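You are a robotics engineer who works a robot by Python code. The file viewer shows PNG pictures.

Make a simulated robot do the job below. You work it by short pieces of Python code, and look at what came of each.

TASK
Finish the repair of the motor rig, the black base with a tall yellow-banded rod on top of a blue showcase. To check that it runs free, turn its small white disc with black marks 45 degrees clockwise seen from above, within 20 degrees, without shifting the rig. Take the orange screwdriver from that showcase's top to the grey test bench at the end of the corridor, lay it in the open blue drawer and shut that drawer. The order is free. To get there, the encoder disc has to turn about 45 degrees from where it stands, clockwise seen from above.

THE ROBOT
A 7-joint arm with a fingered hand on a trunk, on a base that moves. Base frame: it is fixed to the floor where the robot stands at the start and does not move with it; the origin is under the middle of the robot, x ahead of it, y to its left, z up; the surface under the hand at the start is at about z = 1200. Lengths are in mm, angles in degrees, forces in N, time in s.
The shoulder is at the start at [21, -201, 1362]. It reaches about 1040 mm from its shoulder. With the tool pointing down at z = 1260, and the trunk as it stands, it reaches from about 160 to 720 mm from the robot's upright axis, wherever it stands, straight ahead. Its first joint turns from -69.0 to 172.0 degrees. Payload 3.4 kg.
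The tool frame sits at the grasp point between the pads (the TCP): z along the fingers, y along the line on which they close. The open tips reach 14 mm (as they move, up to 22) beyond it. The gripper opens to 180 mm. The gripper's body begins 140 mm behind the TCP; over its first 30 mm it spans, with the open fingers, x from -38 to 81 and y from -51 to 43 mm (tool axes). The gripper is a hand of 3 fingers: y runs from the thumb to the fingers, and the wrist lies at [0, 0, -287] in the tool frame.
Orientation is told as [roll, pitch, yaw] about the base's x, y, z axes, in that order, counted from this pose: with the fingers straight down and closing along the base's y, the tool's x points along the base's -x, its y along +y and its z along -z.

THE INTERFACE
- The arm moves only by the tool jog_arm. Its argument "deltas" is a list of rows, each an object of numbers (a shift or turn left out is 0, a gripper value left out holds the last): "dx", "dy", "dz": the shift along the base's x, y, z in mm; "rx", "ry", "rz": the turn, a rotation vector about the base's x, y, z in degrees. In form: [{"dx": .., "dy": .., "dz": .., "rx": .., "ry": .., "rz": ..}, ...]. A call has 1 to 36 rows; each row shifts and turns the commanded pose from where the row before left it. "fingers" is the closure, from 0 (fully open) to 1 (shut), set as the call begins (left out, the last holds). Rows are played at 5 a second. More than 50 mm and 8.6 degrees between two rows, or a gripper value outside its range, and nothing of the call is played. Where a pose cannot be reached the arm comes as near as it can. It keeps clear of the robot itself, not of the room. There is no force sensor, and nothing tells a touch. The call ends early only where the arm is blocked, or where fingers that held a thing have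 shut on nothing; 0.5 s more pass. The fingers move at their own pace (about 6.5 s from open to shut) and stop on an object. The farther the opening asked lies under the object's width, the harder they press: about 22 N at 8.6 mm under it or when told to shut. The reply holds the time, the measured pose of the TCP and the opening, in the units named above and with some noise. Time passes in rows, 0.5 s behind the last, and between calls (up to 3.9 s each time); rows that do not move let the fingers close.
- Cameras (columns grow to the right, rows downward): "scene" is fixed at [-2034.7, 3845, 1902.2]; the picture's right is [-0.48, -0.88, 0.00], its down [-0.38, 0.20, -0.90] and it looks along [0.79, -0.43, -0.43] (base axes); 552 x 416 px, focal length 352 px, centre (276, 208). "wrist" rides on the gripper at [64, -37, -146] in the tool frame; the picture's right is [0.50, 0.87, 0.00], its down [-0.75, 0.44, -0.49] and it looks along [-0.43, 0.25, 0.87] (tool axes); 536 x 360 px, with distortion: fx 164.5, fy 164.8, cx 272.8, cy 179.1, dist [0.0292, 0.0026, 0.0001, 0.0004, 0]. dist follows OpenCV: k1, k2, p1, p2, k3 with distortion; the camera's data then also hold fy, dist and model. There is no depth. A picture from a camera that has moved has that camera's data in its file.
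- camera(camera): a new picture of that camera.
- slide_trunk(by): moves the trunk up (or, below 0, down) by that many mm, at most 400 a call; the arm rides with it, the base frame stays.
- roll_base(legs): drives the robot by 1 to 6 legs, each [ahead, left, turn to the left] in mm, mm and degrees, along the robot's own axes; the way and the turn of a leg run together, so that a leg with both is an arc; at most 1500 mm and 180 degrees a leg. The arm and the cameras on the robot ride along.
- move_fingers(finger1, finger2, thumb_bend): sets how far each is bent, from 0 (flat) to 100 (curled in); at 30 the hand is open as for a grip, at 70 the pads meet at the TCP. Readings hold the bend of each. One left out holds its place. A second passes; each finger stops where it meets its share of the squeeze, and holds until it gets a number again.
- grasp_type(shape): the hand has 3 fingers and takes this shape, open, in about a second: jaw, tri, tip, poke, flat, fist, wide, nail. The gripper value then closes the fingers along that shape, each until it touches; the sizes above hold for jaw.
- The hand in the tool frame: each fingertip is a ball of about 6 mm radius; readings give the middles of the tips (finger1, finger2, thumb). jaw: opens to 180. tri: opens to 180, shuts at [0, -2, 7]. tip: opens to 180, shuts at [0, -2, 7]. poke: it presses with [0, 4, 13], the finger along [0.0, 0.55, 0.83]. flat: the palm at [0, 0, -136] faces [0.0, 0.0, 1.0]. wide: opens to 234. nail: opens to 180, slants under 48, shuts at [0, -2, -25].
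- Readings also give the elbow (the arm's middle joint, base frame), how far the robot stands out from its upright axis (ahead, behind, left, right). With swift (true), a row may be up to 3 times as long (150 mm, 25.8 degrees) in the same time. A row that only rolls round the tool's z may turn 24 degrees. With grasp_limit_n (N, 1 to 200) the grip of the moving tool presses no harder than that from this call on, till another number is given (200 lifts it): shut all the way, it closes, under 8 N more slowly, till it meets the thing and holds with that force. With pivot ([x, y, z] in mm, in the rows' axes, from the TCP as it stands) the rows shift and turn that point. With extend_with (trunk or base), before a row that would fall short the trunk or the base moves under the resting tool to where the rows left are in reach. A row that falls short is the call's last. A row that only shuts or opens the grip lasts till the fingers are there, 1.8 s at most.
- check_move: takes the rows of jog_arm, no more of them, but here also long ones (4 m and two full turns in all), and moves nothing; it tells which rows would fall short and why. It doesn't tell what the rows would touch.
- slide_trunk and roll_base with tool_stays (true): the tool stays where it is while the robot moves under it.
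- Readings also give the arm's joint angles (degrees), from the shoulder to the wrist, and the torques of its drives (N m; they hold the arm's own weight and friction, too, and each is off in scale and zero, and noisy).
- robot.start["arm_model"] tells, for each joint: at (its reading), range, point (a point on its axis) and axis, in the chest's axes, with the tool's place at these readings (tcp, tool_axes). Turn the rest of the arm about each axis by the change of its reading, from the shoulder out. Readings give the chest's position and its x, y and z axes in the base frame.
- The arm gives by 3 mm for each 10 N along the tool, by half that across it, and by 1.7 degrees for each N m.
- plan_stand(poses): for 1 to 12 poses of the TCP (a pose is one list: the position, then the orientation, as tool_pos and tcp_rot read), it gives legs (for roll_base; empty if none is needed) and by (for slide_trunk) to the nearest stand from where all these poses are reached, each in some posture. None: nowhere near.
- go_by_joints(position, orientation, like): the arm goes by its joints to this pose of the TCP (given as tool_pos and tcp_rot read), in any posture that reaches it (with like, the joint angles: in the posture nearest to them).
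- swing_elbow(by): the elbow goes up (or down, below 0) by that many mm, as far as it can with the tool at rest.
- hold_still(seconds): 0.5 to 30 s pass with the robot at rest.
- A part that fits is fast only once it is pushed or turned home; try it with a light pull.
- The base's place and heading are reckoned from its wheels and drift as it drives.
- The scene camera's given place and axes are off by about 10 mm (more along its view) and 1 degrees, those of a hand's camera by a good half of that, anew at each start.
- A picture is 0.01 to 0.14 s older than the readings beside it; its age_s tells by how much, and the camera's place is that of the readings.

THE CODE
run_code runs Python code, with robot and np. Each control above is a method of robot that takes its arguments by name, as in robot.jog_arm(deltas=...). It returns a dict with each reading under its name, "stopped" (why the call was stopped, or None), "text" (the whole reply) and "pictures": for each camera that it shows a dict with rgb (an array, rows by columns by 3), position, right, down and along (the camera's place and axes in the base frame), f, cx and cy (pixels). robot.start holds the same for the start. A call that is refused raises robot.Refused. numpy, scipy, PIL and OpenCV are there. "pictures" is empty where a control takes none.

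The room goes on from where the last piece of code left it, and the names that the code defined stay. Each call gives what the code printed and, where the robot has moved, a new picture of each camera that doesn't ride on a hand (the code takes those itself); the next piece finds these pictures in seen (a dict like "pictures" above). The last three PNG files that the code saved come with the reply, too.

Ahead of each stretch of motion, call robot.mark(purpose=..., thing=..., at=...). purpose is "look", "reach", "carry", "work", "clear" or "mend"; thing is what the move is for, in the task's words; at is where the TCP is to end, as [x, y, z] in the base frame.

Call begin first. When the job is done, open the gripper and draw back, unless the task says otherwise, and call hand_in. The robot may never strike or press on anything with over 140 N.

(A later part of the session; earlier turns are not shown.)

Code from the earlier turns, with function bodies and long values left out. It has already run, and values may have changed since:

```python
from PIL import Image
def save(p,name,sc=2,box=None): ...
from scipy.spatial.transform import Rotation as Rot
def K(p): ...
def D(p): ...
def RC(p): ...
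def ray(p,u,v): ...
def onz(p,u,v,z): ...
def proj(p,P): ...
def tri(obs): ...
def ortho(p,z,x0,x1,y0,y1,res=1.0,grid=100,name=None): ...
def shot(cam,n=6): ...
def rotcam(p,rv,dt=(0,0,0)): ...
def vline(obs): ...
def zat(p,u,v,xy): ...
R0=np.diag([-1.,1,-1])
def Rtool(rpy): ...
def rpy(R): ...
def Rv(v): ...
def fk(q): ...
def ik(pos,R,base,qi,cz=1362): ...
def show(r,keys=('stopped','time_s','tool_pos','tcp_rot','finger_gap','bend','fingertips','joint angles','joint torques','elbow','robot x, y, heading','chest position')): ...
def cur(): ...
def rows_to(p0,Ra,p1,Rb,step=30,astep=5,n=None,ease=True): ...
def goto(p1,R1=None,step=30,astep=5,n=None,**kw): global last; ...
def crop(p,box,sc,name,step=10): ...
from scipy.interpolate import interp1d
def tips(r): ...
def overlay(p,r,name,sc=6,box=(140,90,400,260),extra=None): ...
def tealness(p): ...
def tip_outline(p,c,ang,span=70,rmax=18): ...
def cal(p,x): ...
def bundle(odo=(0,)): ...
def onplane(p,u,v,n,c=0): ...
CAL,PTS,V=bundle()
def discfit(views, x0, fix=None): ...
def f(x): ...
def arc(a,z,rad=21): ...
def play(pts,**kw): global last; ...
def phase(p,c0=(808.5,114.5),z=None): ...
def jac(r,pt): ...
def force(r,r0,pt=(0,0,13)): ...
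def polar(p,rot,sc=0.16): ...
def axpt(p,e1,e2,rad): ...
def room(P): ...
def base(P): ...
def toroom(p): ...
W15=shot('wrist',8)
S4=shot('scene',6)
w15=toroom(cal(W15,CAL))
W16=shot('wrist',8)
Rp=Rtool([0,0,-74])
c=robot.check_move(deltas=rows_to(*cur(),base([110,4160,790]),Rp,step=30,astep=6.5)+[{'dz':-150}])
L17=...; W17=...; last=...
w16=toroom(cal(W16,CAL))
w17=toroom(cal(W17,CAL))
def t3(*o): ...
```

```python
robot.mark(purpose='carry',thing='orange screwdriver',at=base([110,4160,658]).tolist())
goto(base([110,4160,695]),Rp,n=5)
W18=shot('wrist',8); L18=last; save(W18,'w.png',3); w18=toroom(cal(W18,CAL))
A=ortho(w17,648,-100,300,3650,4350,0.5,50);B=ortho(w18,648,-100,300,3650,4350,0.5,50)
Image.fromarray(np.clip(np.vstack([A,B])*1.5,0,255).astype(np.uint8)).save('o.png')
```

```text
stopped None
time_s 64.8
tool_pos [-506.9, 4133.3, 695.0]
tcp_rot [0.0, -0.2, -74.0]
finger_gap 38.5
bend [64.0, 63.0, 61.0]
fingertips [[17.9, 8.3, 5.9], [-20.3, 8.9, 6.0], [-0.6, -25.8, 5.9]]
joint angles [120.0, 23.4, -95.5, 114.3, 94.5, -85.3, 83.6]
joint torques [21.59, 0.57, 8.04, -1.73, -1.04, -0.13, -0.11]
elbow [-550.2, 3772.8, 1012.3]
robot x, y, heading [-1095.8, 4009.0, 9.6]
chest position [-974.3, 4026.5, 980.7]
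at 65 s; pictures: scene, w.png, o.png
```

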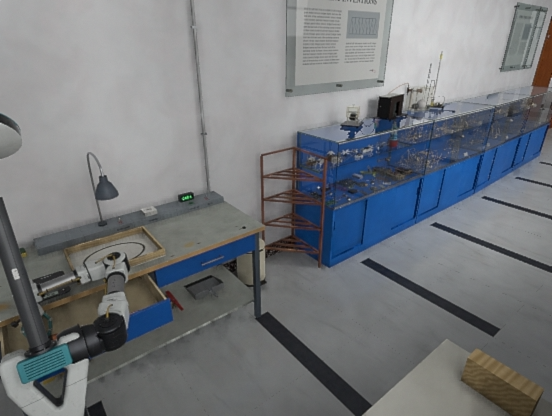

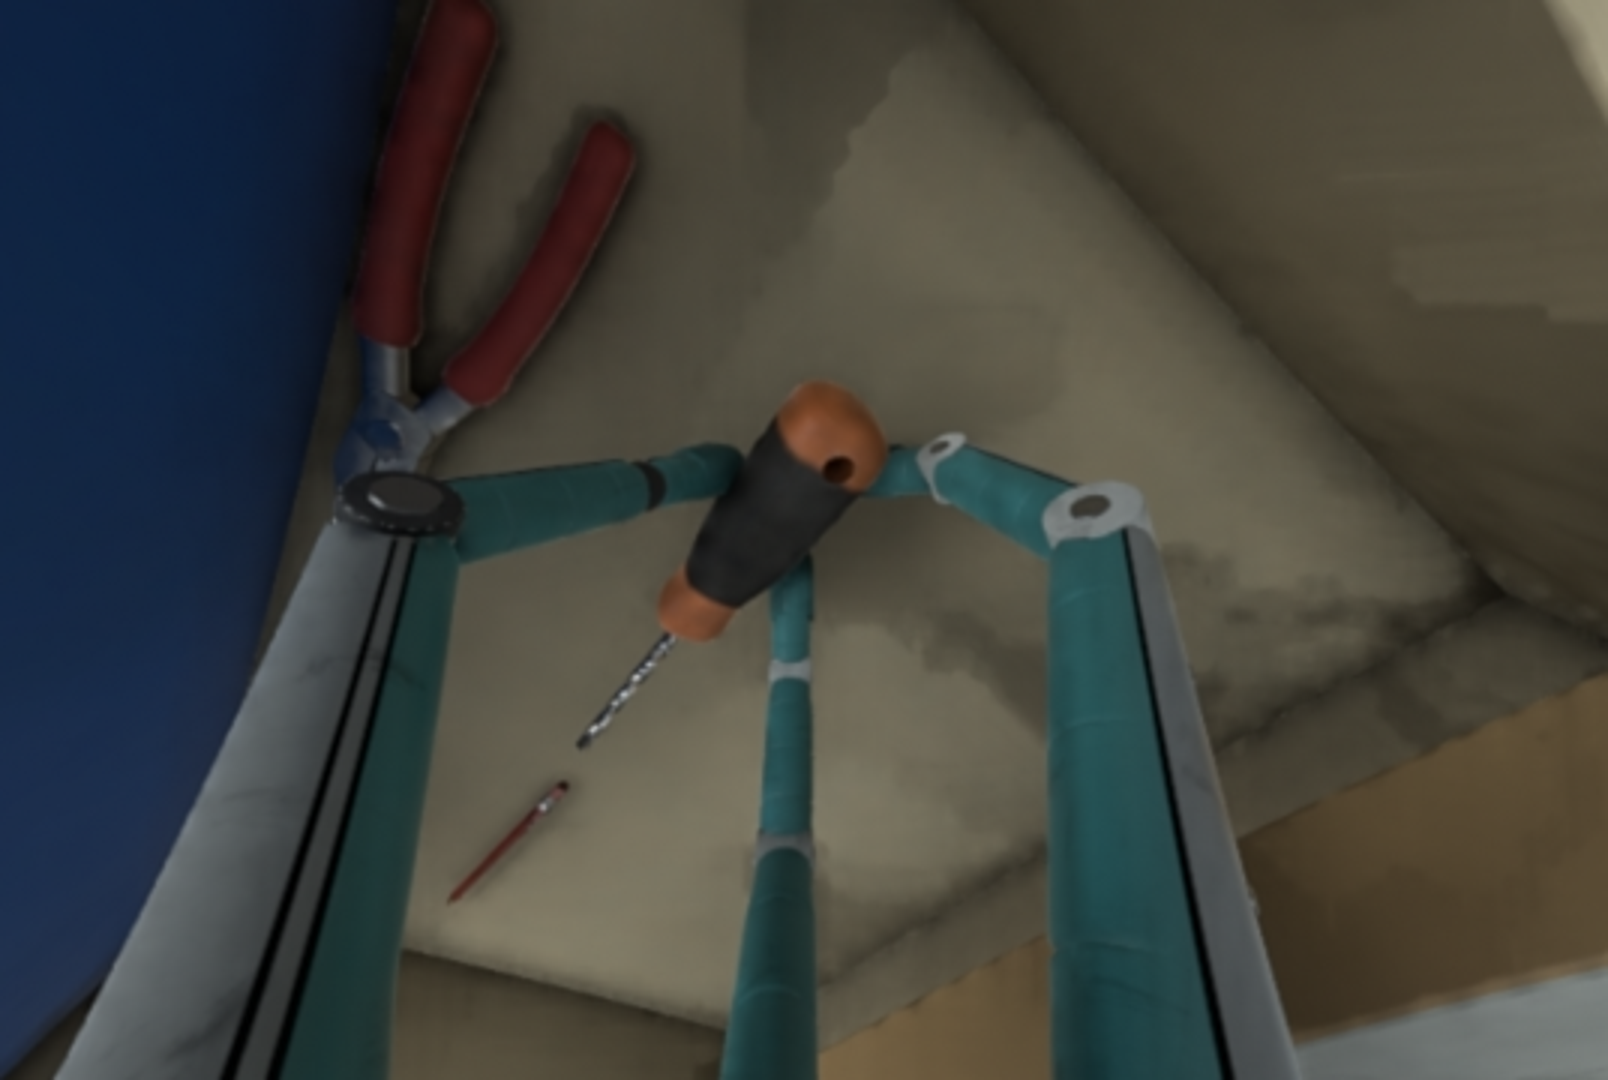

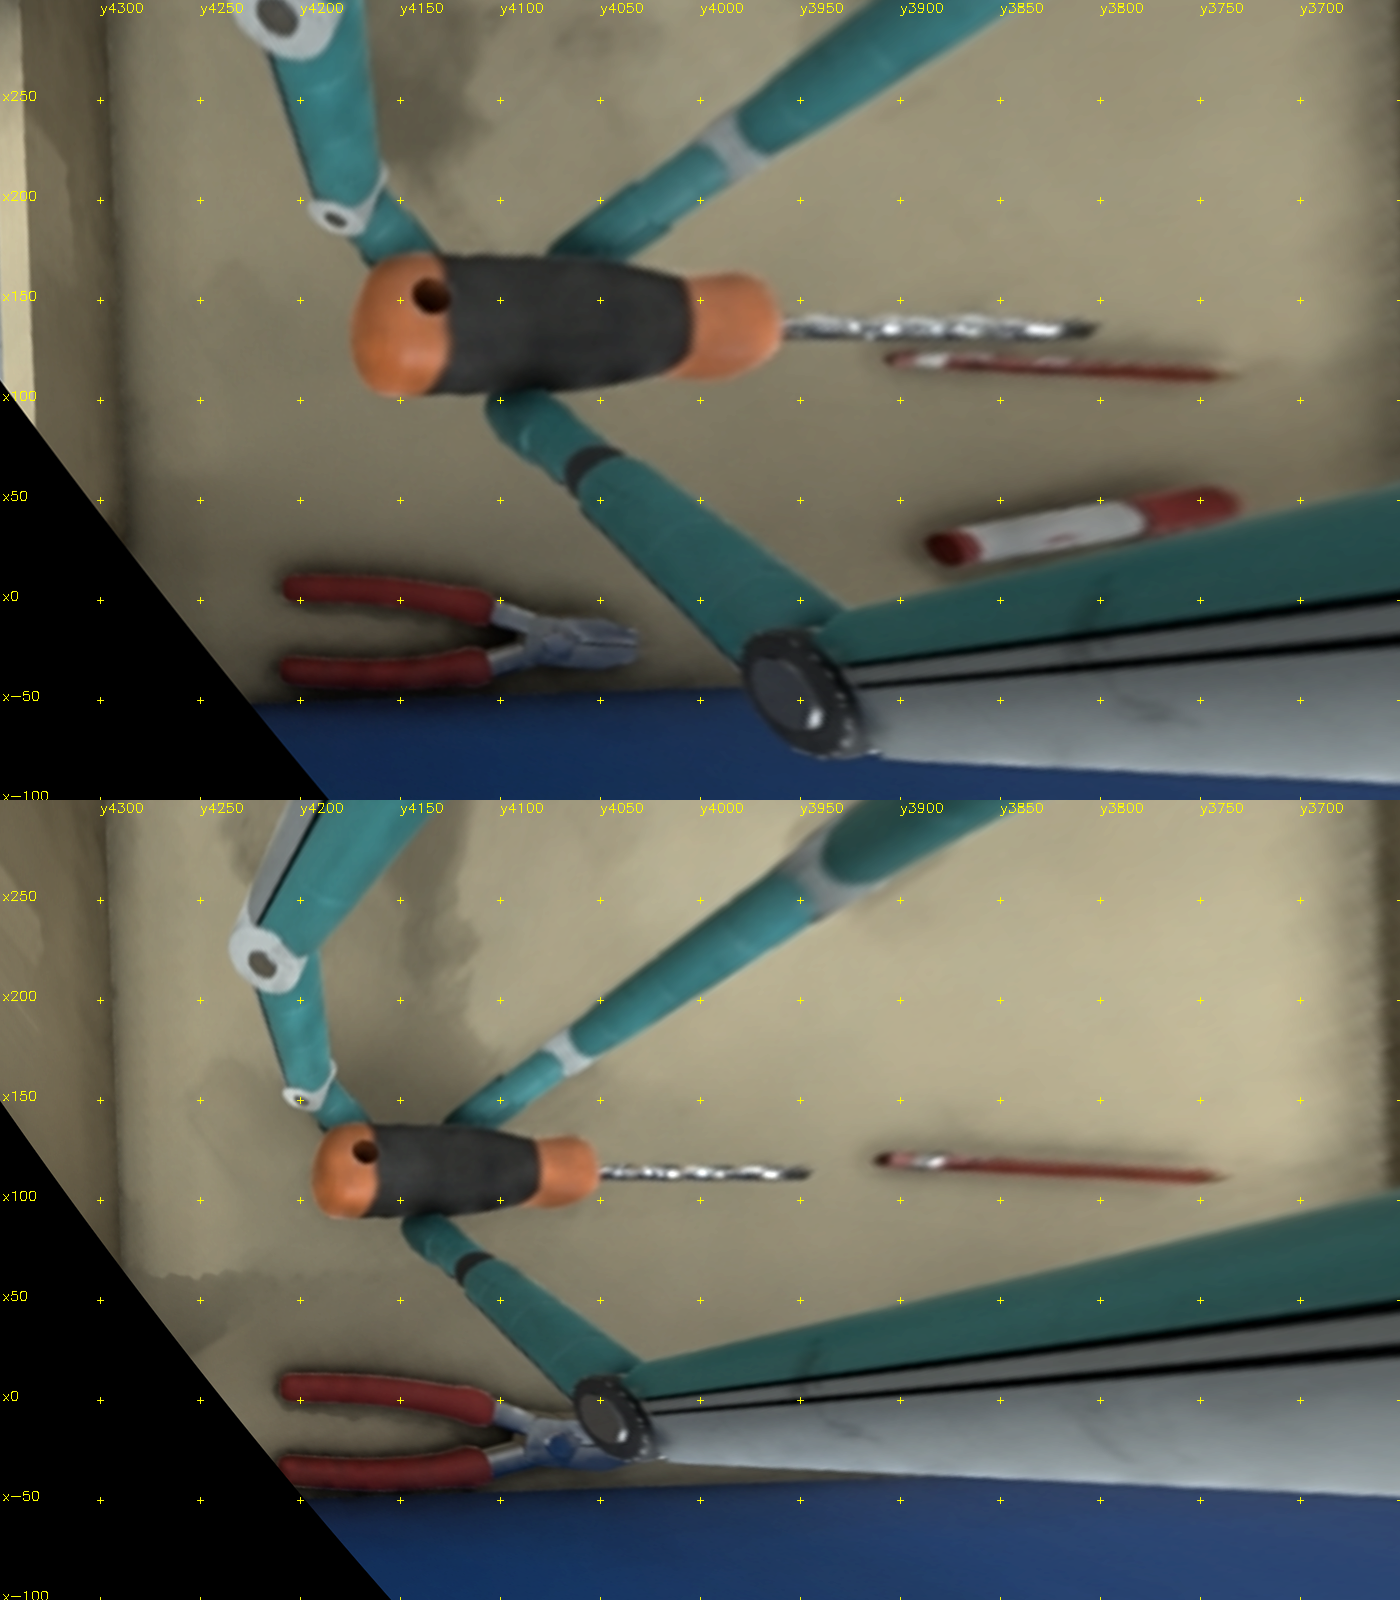

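```python
robot.mark(purpose='carry',thing='orange screwdriver',at=(cur()[0]+[0,0,-38]).tolist())
play([[0,0,0],[0,0,-7],[0,0,-19],[0,0,-29],[0,0,-35],[0,0,-38]])
print(force(last,L18),force(last,L17)); L19=last
W19=shot('wrist',8); crop(W19,(130,80,380,300),5,'a.png')
```

```text
stopped None
time_s 66.2
tool_pos [-507.2, 4132.0, 658.8]
tcp_rot [0.0, -0.2, -74.0]
finger_gap 38.5
bend [64.0, 63.0, 61.0]
fingertips [[17.9, 8.3, 5.9], [-20.3, 8.9, 6.0], [-0.6, -25.8, 5.9]]
joint angles [116.7, 23.2, -97.7, 114.2, 90.2, -83.3, 84.0]
joint torques [21.32, -0.16, 8.22, -1.39, -1.05, -0.17, -0.09]
elbow [-549.0, 3773.0, 992.9]
robot x, y, heading [-1095.8, 4009.0, 9.6]
chest position [-974.3, 4026.5, 980.7]
tips [[-504.1 4151.5  652.8]
 [-493.  4114.9  652.9]
 [-531.8 4124.3  652.9]]
[ 0.1  0.1 -0.4] [-0.1 -0.3  0.4]
at 66 s; pictures: scene, a.png
```

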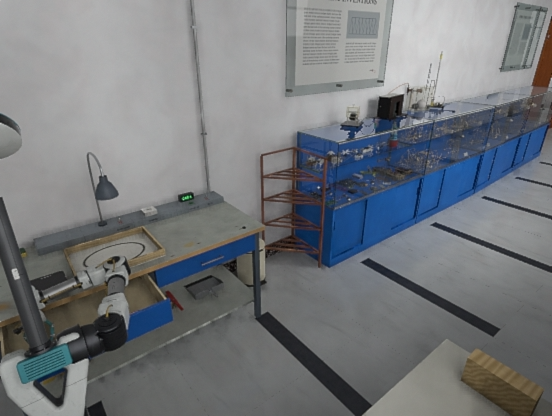

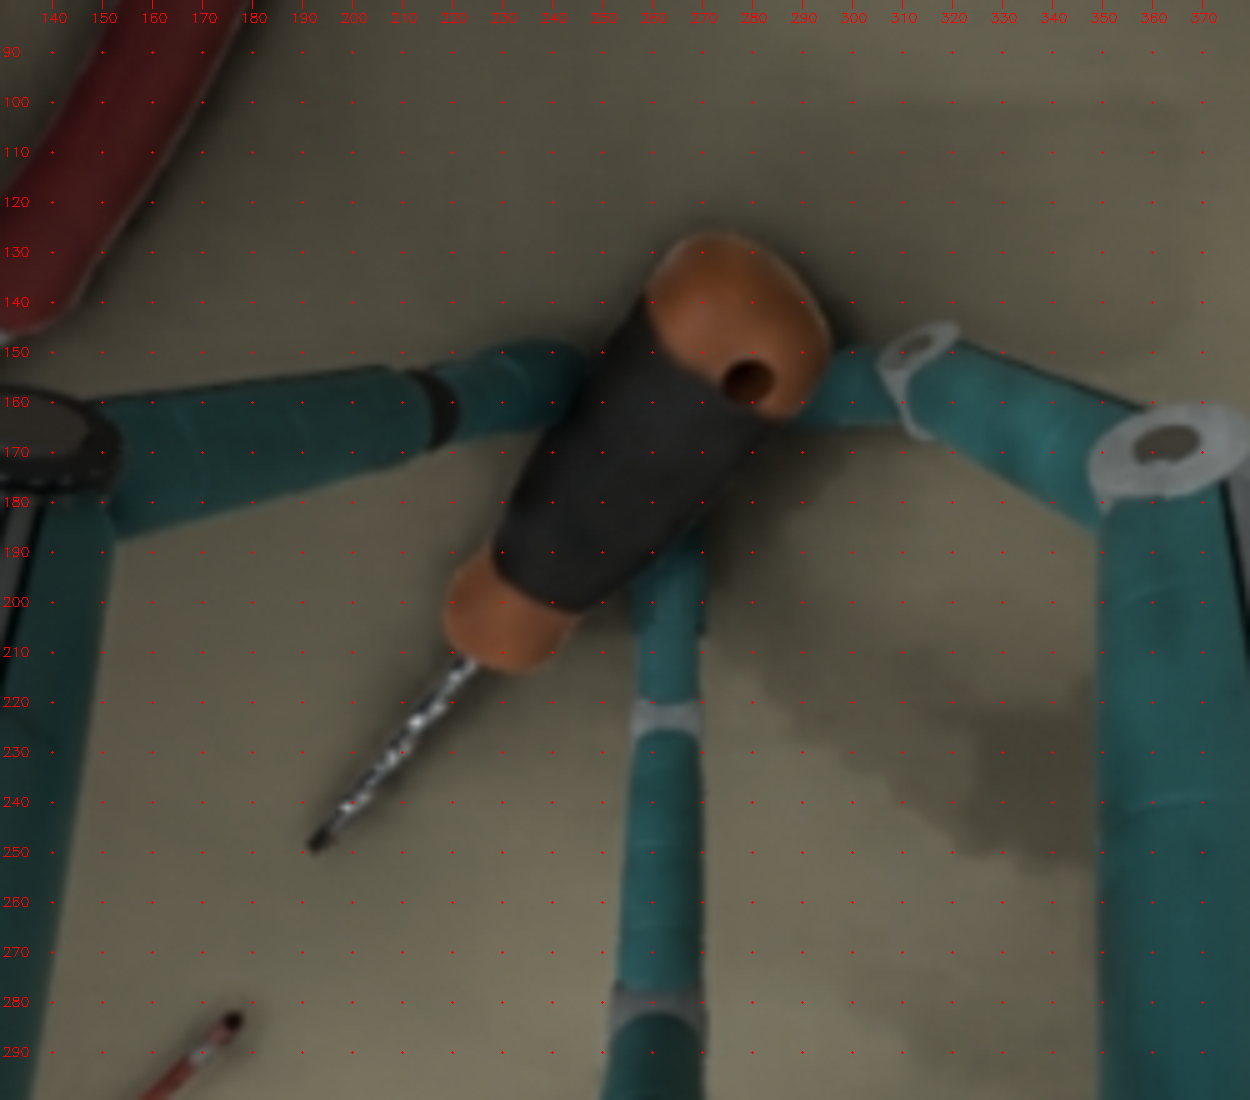

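```python
play([[0,0,0],[0,0,-2.5],[0,0,-4]])
F=force(last,L19); print(F)
W20=shot('wrist',6); crop(W20,(130,80,380,300),4,'a.png')
```

```text
stopped None
time_s 66.7
tool_pos [-505.5, 4133.2, 657.1]
tcp_rot [0.0, -0.4, -73.9]
finger_gap 37.8
bend [64.0, 64.0, 61.0]
fingertips [[17.9, 8.3, 5.9], [-20.3, 8.9, 6.0], [-0.6, -25.8, 5.9]]
joint angles [116.5, 23.1, -97.9, 114.1, 90.0, -83.2, 84.0]
joint torques [19.93, 0.79, 6.33, -2.21, -1.01, -0.22, -0.18]
elbow [-549.3, 3772.5, 993.6]
robot x, y, heading [-1095.7, 4009.0, 9.6]
chest position [-974.8, 4026.5, 980.8]
tips [[-502.5 4152.7  651.1]
 [-491.3 4116.1  651.2]
 [-530.1 4125.4  651.2]]
[-1.1  0.1  4.7]
at 67 s; pictures: scene, a.png
```

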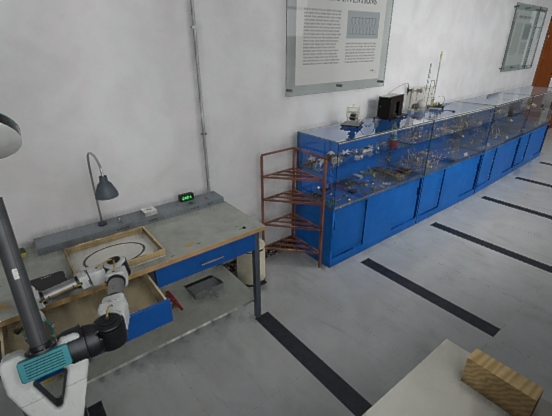

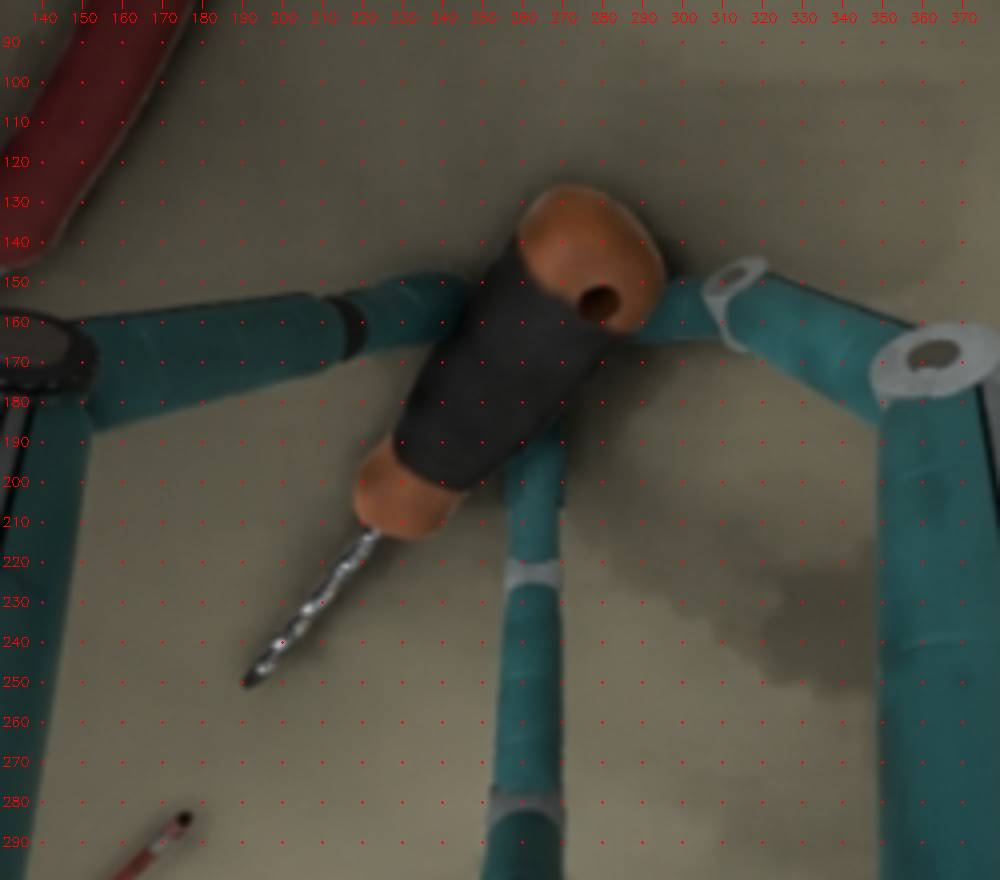

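```python
robot.mark(purpose='clear',thing='orange screwdriver',at=(cur()[0]+[0,0,200]).tolist())
last=robot.jog_arm(deltas=[{'dz':1.5},{'dz':1.0}]+[{'dz':0}]*5,fingers=0.48); show(last)
W21=shot('wrist',6); crop(W21,(130,80,380,300),4,'a.png'); print(force(last,L19))
ortho(toroom(cal(W21,CAL)),657,-100,300,3850,4350,0.5,50,name='o.png')
```

```text
stopped None
time_s 68.6
tool_pos [-506.6, 4132.2, 657.9]
tcp_rot [0.1, -0.3, -73.9]
finger_gap 93.4
bend [49.0, 49.0, 49.0]
fingertips [[46.8, 26.4, 7.4], [-45.9, 27.0, 6.7], [-0.1, -53.5, 7.7]]
joint angles [116.6, 23.3, -97.8, 114.3, 90.0, -83.2, 84.0]
joint torques [21.12, 0.35, 7.54, -1.25, -0.75, -0.36, -0.08]
elbow [-546.9, 3772.6, 990.0]
robot x, y, heading [-1095.8, 4009.0, 9.6]
chest position [-974.5, 4026.5, 980.7]
[0.7 0.8 0.7]
at 69 s; pictures: scene, a.png, o.png
```

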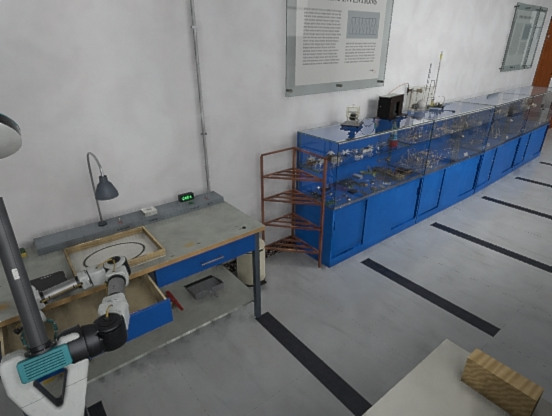

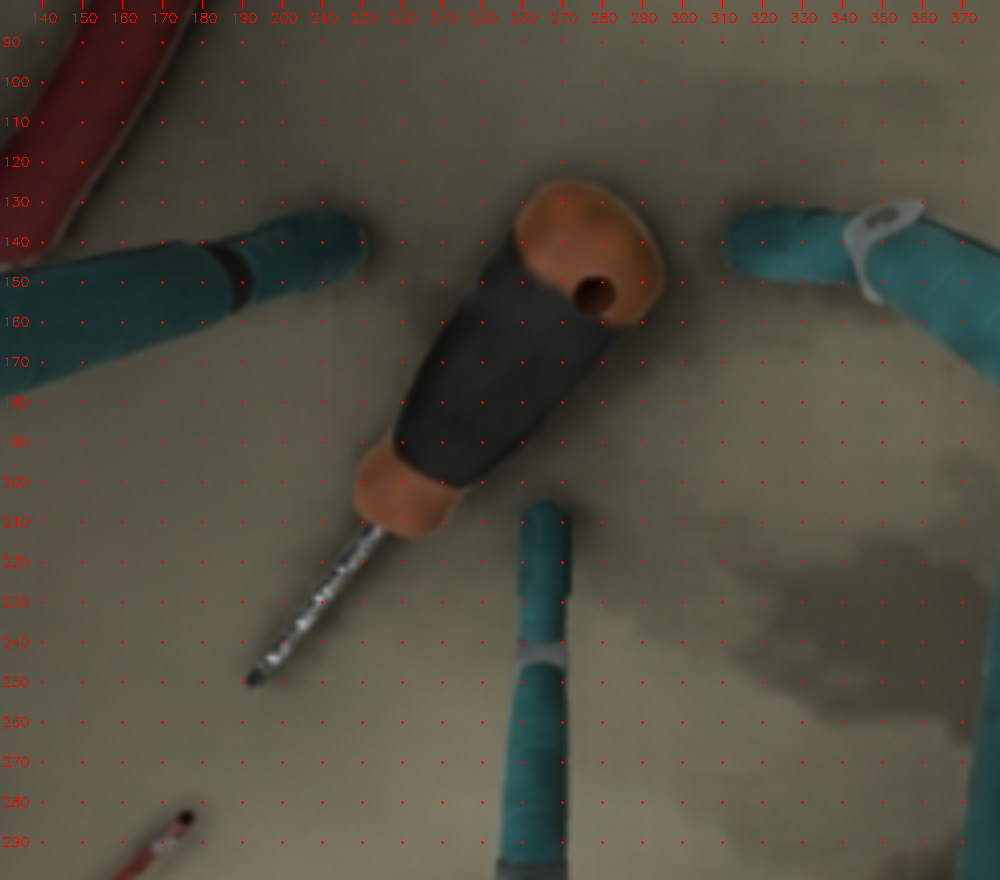

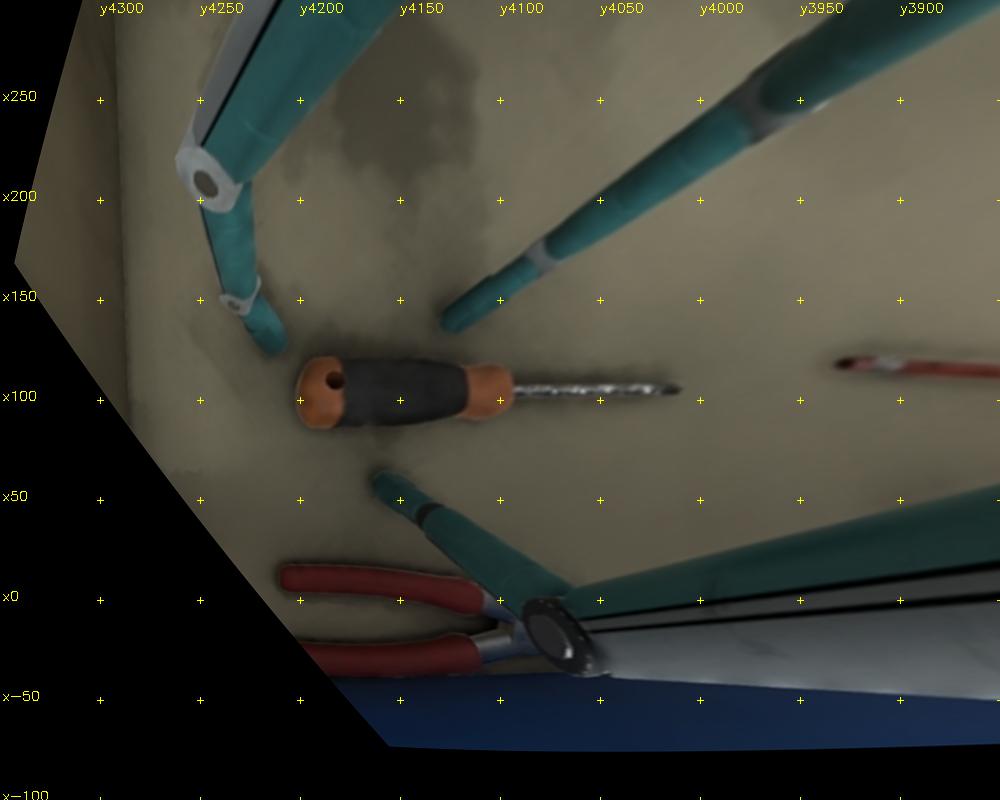

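```python
robot.mark(purpose='clear',thing='orange screwdriver',at=(cur()[0]+[0,0,220]).tolist())
last=robot.slide_trunk(by=220); print(last['text']); print(room(last['tool_pos']),room(last['chest position']))
W22=shot('wrist',8); L22=last; save(W22,'w.png',3); w22=toroom(cal(W22,CAL))
ortho(w22,765,-200,400,3500,4400,0.7,50,name='o.png')
```

```text
time_s: 71.9
tool_pos: [-506.5, 4132.1, 874.5]
tcp_rot: [-0.3, 0.2, -73.9]
finger_gap: 92.9
shape: jaw
bend: [49.0, 49.0, 49.0]
fingertips: [[46.4, 26.7, 6.8], [-45.9, 27.0, 6.7], [-0.1, -53.5, 7.7]]
joint angles: [81.4, 17.4, -79.1, 93.7, 78.6, -97.6, 67.7]
joint torques: [24.05, -0.75, 7.99, 0.94, -0.97, -0.26, -0.06]
elbow: [-644.4, 3792.6, 1124.2]
trunk travel left (down, up): [-307.0, 236.0]
robot x, y, heading: [-1095.9, 4009.0, 9.6]
stands out: [659.0, 280.0, 263.0, 359.0]
chest position: [-1070.1, 4008.8, 1199.6]
chest axes: [[0.9843, 0.1618, -0.0707], [-0.162, 0.9868, 0.0024], [0.0701, 0.0091, 0.9975]]
[ 109.8 4161.6  874.5] [-465.8 4122.9 1199.6]
at 72 s; pictures: scene, w.png, o.png
```

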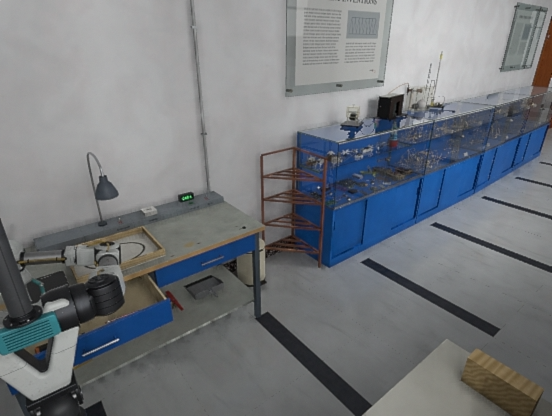

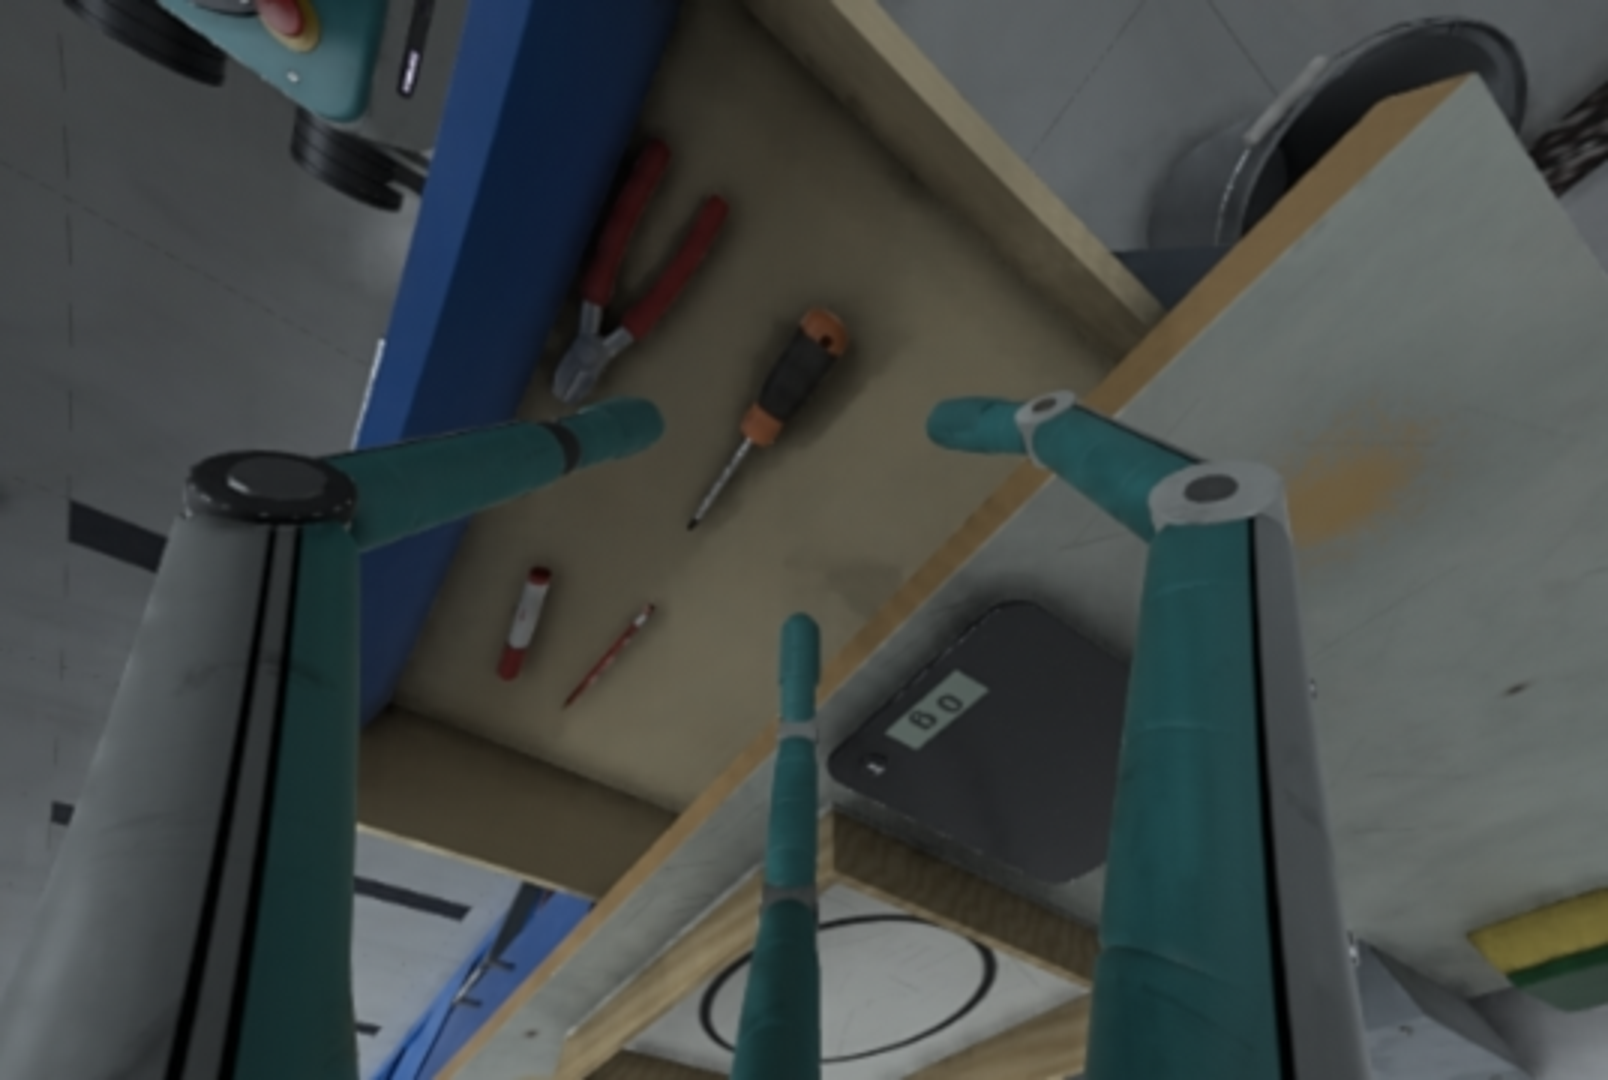

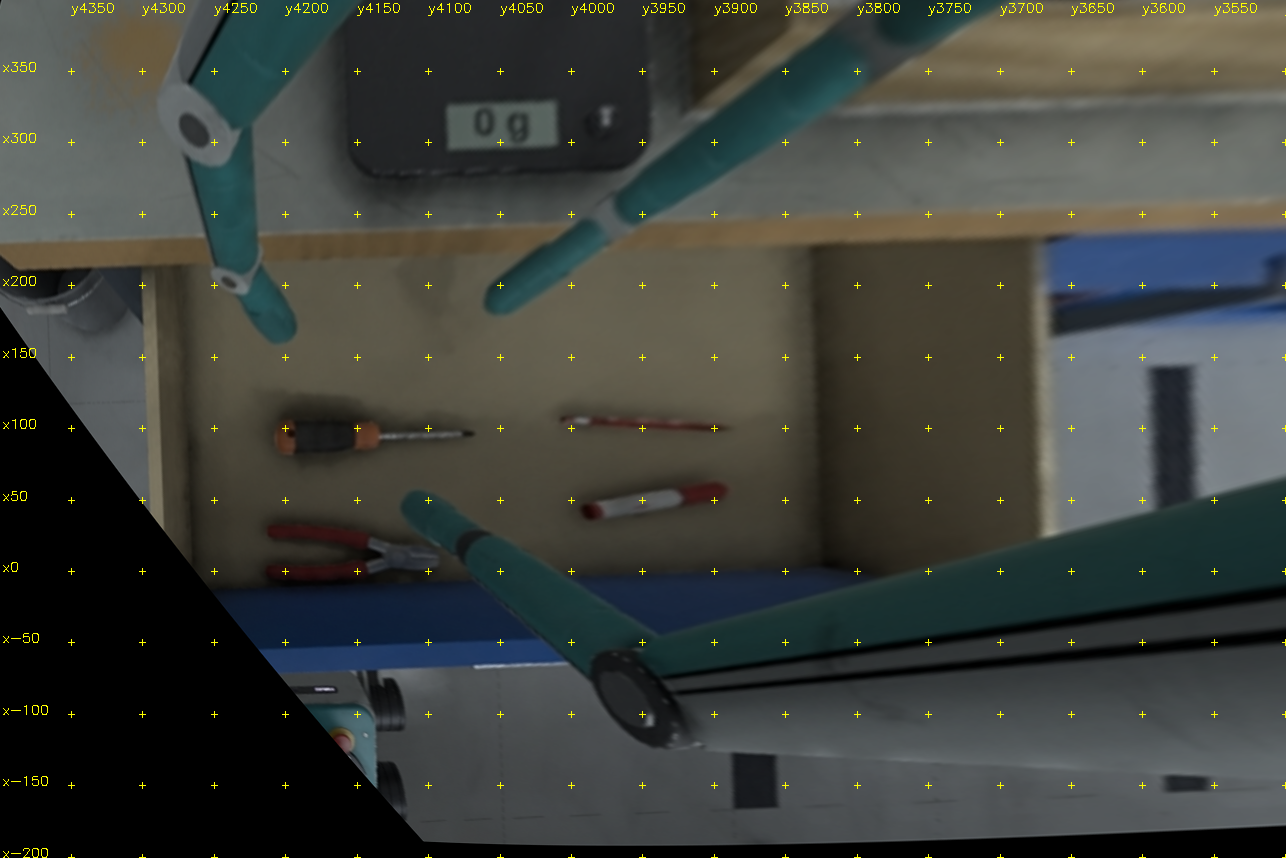

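```python
from scipy.spatial.transform import Slerp
PM=np.array([0,27,7.]); DA=10.5; dn=Rv([0,0,DA])[:,0]
def Rpush(t): return Rv([0,0,DA])@Rv([0,-t,0])@Rv([0,0,-90])@R0
def rows_from(poses):
    out=[]
    for (p0,Ra),(p1,Rb) in zip(poses[:-1],poses[1:]):
        out.append(dict(zip(['dx','dy','dz','rx','ry','rz'],[float(x) for x in np.r_[p1-p0,np.degrees(Rot.from_matrix(Rb@Ra.T).as_rotvec())]])))
    return out
p,R=cur(); B=[p+R@PM,base([-50,4145,868]),base([-150,4135,850]),base([-98,4135,692])]
t=np.linspace(0,1,400)[:,None]; C=(1-t)**3*B[0]+3*(1-t)**2*t*B[1]+3*(1-t)*t*t*B[2]+t**3*B[3]
s=np.r_[0,np.cumsum(np.linalg.norm(np.diff(C,axis=0),axis=1))]; s/=s[-1]
wv=np.array([.5,.85,1,1,1,1,1,1,1,1,.8,.45]); u=np.r_[0,np.cumsum(wv)]/wv.sum(); u[-1]=1
Pm=interp1d(s,C,axis=0)(u); Rs=Slerp([0,1],Rot.from_matrix([R,Rpush(30)]))(u).as_matrix()
poses=[(a_-R_@PM,R_) for a_,R_ in zip(Pm,Rs)]; rows=rows_from(poses)
for (a_,R_) in poses: print(room(a_+R_@PM),room(a_+R_@np.array([0,-53.5,7])))
push=[(B[3]+dn*d-Rpush(30+20*d/330)@PM,Rpush(30+20*d/330)) for d in np.linspace(0,340,12)]
c=robot.check_move(deltas=rows+rows_from(push)); print(c['text'])
if 'every row is in reach' in c['text']:
    robot.mark(purpose='reach',thing='open blue drawer',at=poses[-1][0].tolist())
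    last=robot.jog_arm(deltas=rows,grasp_limit_n=200); show(last); print(room(tips(last)))
    W23=shot('wrist',8); L23=last; save(W23,'w.png',3); w23=toroom(cal(W23,CAL))
```

```text
[ 136.5 4165.2  867.4] [  56.8 4154.5  867.8]
[ 118.9 4163.3  867.4] [  39.1 4153.   865.8]
[  88.9 4160.   867. ] [   9.2 4150.4  862. ]
[  53.7 4156.2  865.7] [ -25.8 4147.3  856.7]
[  18.5 4152.4  863. ] [ -60.6 4144.3  850. ]
[ -16.4 4148.6  857.8] [ -94.8 4141.3  840.8]
[ -50.4 4144.8  848.4] [-127.9 4138.2  827.6]
[ -81.3 4141.2  831.7] [-157.7 4135.4  807. ]
[-103.4 4138.1  804.5] [-178.6 4133.1  776. ]
[-111.5 4136.2  770.2] [-185.2 4132.   738.1]
[-109.  4135.3  734.9] [-181.  4131.9  699.1]
[-102.7 4135.   707.3] [-173.2 4132.2  668.6]
[ -98. 4135.  692.] [-167.7 4132.6  651.8]
would fall short: row 8 (row 8: joint 4, 6 at its end (1 is at the shoulder); short by 24.0 mm and 2.0 degrees; another posture of the arm reaches the last pose; with extend_with the robot looks for a place from which the rows are in reach)
fingertips at the last pose, as now bent (base frame): [[-382.0, 4182.0, 693.0], [-365.0, 4092.0, 694.0], [-423.0, 4128.0, 632.0]]
at 72 s; pictures: scene
```

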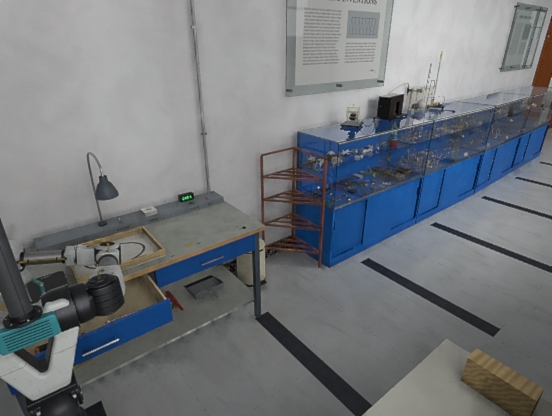

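```python
def mk(bc,t0,pw,zt=692):
    p,R=cur(); da=-(bc-4135)*0.035
    B=[p+R@PM,base([-10,bc,805]),base([-135+da,bc,850]),base([-96+da,bc,zt])]
    t=np.linspace(0,1,400)[:,None]; C=(1-t)**3*B[0]+3*(1-t)**2*t*B[1]+3*(1-t)*t*t*B[2]+t**3*B[3]
    s=np.r_[0,np.cumsum(np.linalg.norm(np.diff(C,axis=0),axis=1))]; s/=s[-1]
    Pm=interp1d(s,C,axis=0)(u); Rs=Slerp([0,1],Rot.from_matrix([R,Rpush(t0)]))(u**pw).as_matrix()
    poses=[(a_-R_@PM,R_) for a_,R_ in zip(Pm,Rs)]
    push=[(B[3]+dn*d-Rpush(t0+(48-t0)*d/330)@PM,Rpush(t0+(48-t0)*d/330)) for d in np.linspace(0,340,12)]
    return poses,push
for bc,t0,pw in [(4160,24,2),(4160,20,2),(4190,22,2)]:
    poses,push=mk(bc,t0,pw); print(bc,t0,pw,robot.check_move(deltas=rows_from(poses)+rows_from(push))['text'])
poses,push=mk(4160,24,2)
for (a_,R_) in poses: print(room(a_+R_@PM),room(a_+R_@np.array([0,-53.5,7])),room(a_+R_@np.array([0,0,-287])))
```

```text
4160 24 2 every row is in reach
fingertips at the last pose, as now bent (base frame): [[-384.0, 4207.0, 693.0], [-367.0, 4117.0, 694.0], [-427.0, 4153.0, 633.0]]
4160 20 2 every row is in reach
fingertips at the last pose, as now bent (base frame): [[-385.0, 4208.0, 693.0], [-368.0, 4117.0, 694.0], [-427.0, 4153.0, 633.0]]
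4190 22 2 every row is in reach
fingertips at the last pose, as now bent (base frame): [[-390.0, 4237.0, 693.0], [-373.0, 4146.0, 694.0], [-433.0, 4182.0, 634.0]]
[ 136.5 4165.2  867.4] [  56.8 4154.5  867.8] [ 111.4 4160.8 1161.5]
[ 121.5 4164.7  861.3] [  41.7 4154.   861.6] [  96.2 4160.3 1155.4]
[  95.5 4163.8  852.3] [  15.7 4153.3  852.1] [  68.4 4159.3 1146.2]
[  64.4 4163.   843.4] [ -15.4 4152.7  842.1] [  33.2 4158.2 1136.9]
[  32.9 4162.2  835.9] [ -47.  4152.3  832.9] [  -4.7 4157.2 1128.7]
[   1.2 4161.5  829.1] [ -78.6 4152.2  823.8] [ -44.8 4156.1 1120.6]
[ -30.3 4160.9  821.6] [-109.9 4152.3  813.3] [ -87.  4155.2 1111.3]
[ -60.9 4160.5  811. ] [-140.1 4152.7  799.2] [-130.4 4154.4 1097.9]
[ -87.3 4160.2  792.7] [-166.  4153.4  776.8] [-171.6 4153.9 1075.6]
[-101.8 4160.   764.1] [-179.5 4154.4  743.6] [-202.7 4153.7 1041.5]
[-103.7 4160.   731.9] [-179.8 4155.6  706.2] [-222.9 4154.  1001.9]
[-100.1 4160.   706.2] [-174.6 4156.8  676.1] [-235.  4154.5  968.8]
[ -96.9 4160.   692. ] [-170.4 4157.4  659.3] [-241.  4155.   949.6]
at 72 s; pictures: scene
```

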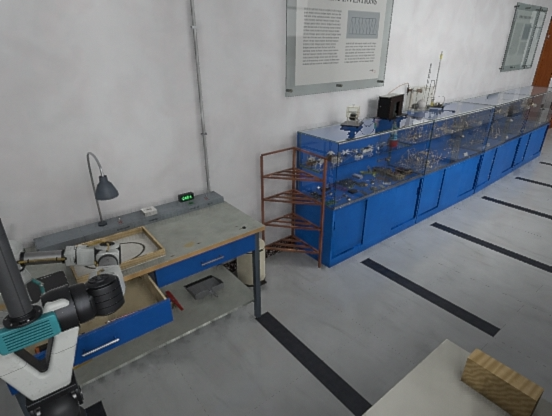

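```python
robot.mark(purpose='reach',thing='open blue drawer',at=poses[-1][0].tolist())
last=robot.jog_arm(deltas=rows_from(poses),grasp_limit_n=200); show(last); print(room(tips(last)))
W23=shot('wrist',8); L23=last; save(W23,'w.png',3); w23=toroom(cal(W23,CAL))
S5=shot('scene',6); crop(S5,(0,215,280,416),5,'s.png',20)
```

```text
stopped None
time_s 74.8
tool_pos [-737.1, 4094.9, 689.4]
tcp_rot [24.2, 0.0, -79.9]
finger_gap 92.9
bend [49.0, 49.0, 49.0]
fingertips [[46.4, 26.7, 6.8], [-45.9, 27.0, 6.7], [-0.1, -53.5, 7.7]]
joint angles [57.5, 23.5, -113.6, 130.2, 18.1, -96.9, 114.2]
joint torques [13.74, -0.07, 4.58, 4.62, -1.17, -0.25, -0.09]
elbow [-720.7, 3738.6, 973.6]
robot x, y, heading [-1095.8, 4009.0, 9.6]
chest position [-1073.4, 4009.2, 1199.8]
[[ -97.9 4206.   694.1]
 [ -95.1 4113.8  694.4]
 [-169.4 4157.5  660.4]]
at 75 s; pictures: scene, w.png, s.png
```

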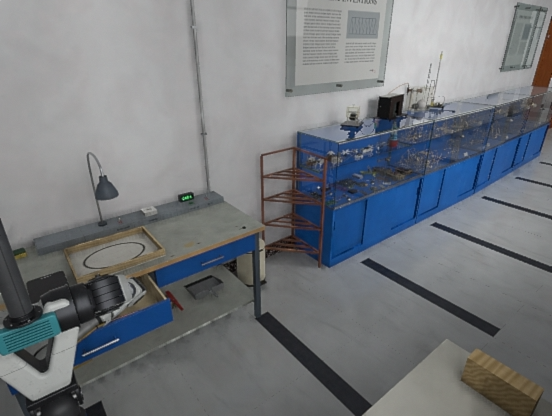

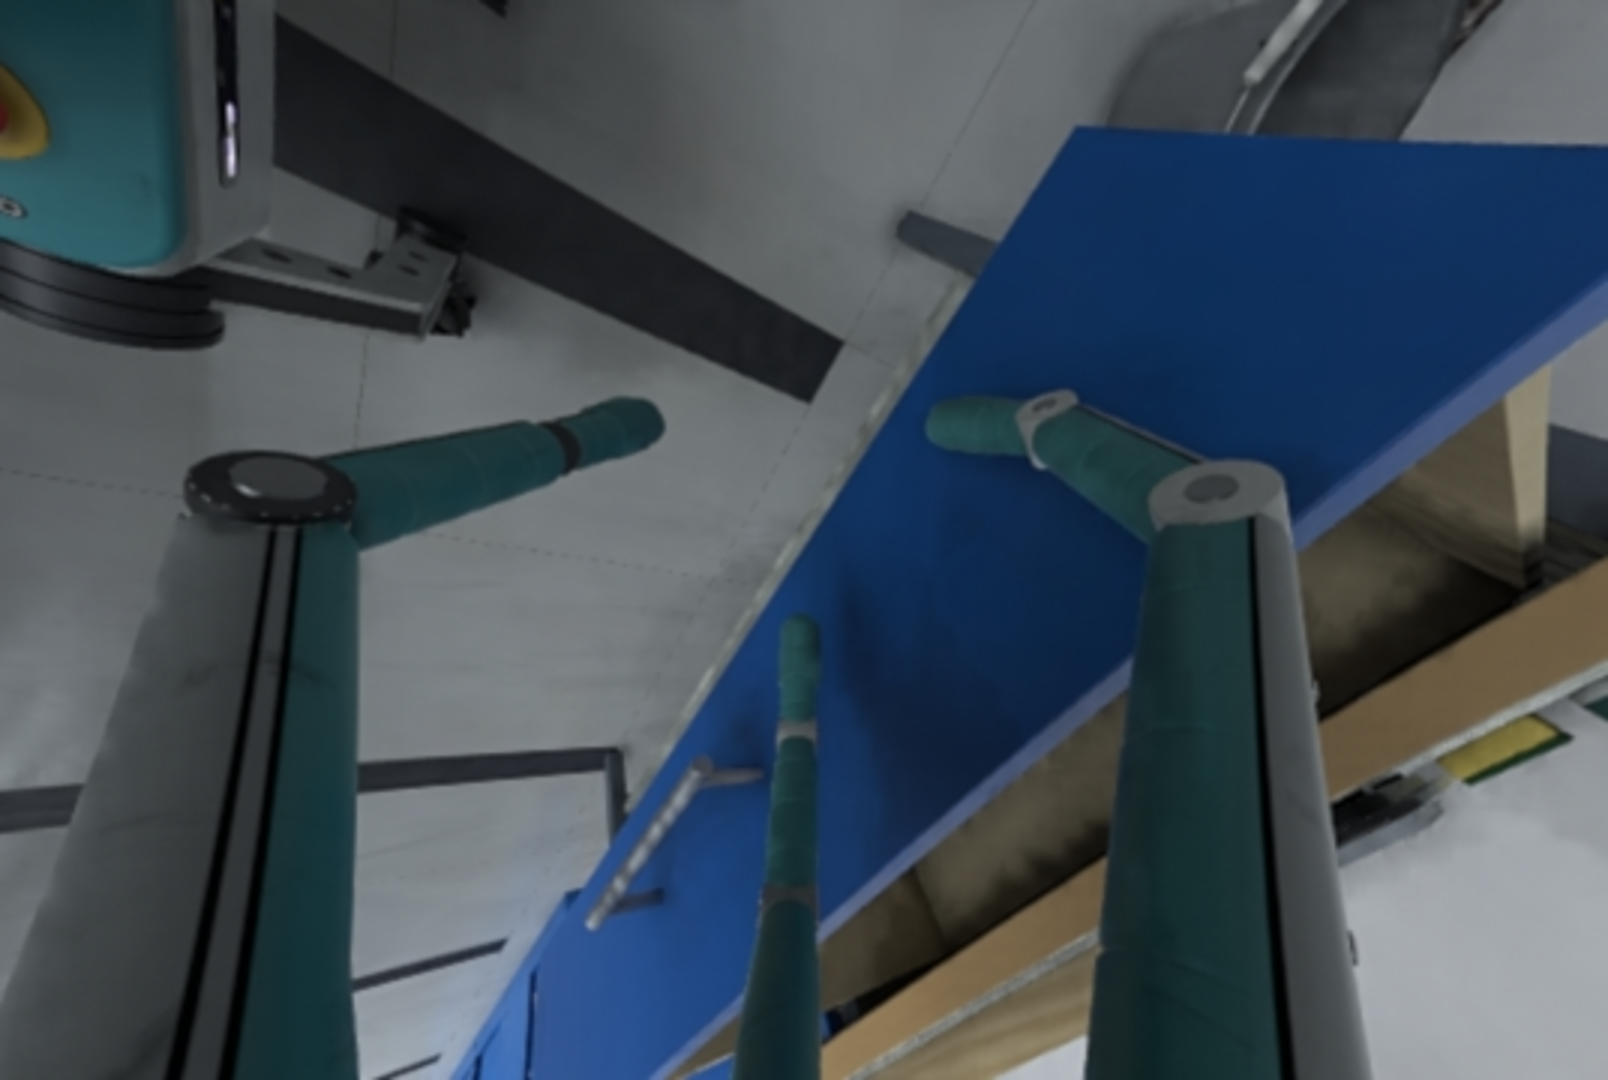

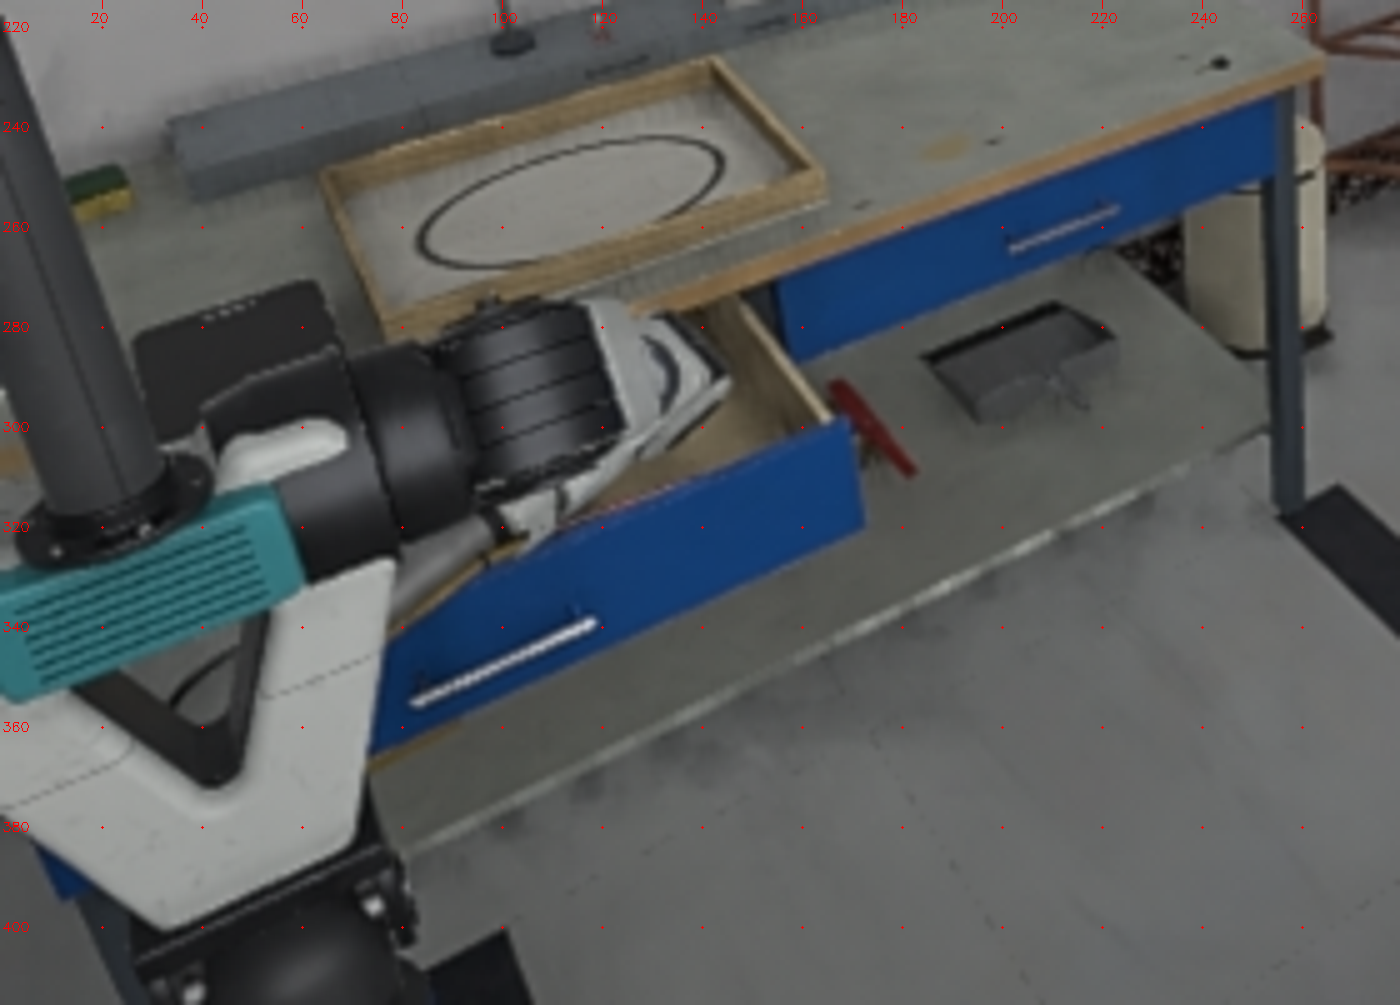

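```python
p,R=cur(); P0=p+R@PM
def tl(d): return 24+24*min(d,275)/275
def pushrows(ds): return rows_from([(P0+dn*d-Rpush(tl(d))@PM,Rpush(tl(d))) for d in ds])
st=np.array([4,6,6,6,7,9,12,15,18,20,20,20,20,20,20,19,17,14,11,7,4.]); ds=np.r_[0,np.cumsum(st)]; print(ds[-1])
robot.mark(purpose='work',thing='open blue drawer',at=(P0+dn*315-Rpush(48)@PM).tolist())
last=robot.jog_arm(deltas=pushrows(ds)); show(last); print(room(tips(last))); L24=last
W24=shot('wrist',8); save(W24,'w.png',3); w24=toroom(cal(W24,CAL))
S6=shot('scene',6); crop(S6,(0,215,280,416),5,'s.png',20)
```

```text
275.0
stopped None
time_s 79.5
tool_pos [-465.2, 4147.0, 678.4]
tcp_rot [48.0, -0.1, -79.4]
finger_gap 94.2
bend [49.0, 49.0, 49.0]
fingertips [[47.3, 27.5, 7.8], [-48.0, 27.2, 8.0], [-0.1, -53.5, 7.7]]
joint angles [63.7, 19.4, -112.6, 94.2, 3.4, -71.1, 109.3]
joint torques [21.46, 0.49, 7.61, 0.83, -1.64, -0.61, 0.0]
elbow [-698.1, 3771.3, 1004.1]
robot x, y, heading [-1095.8, 4009.0, 9.6]
chest position [-1070.9, 4010.3, 1201.3]
[[ 175.3 4218.4  693.5]
 [ 178.8 4123.2  693.3]
 [ 122.8 4168.9  633.5]]
at 80 s; pictures: scene, w.png, s.png
```

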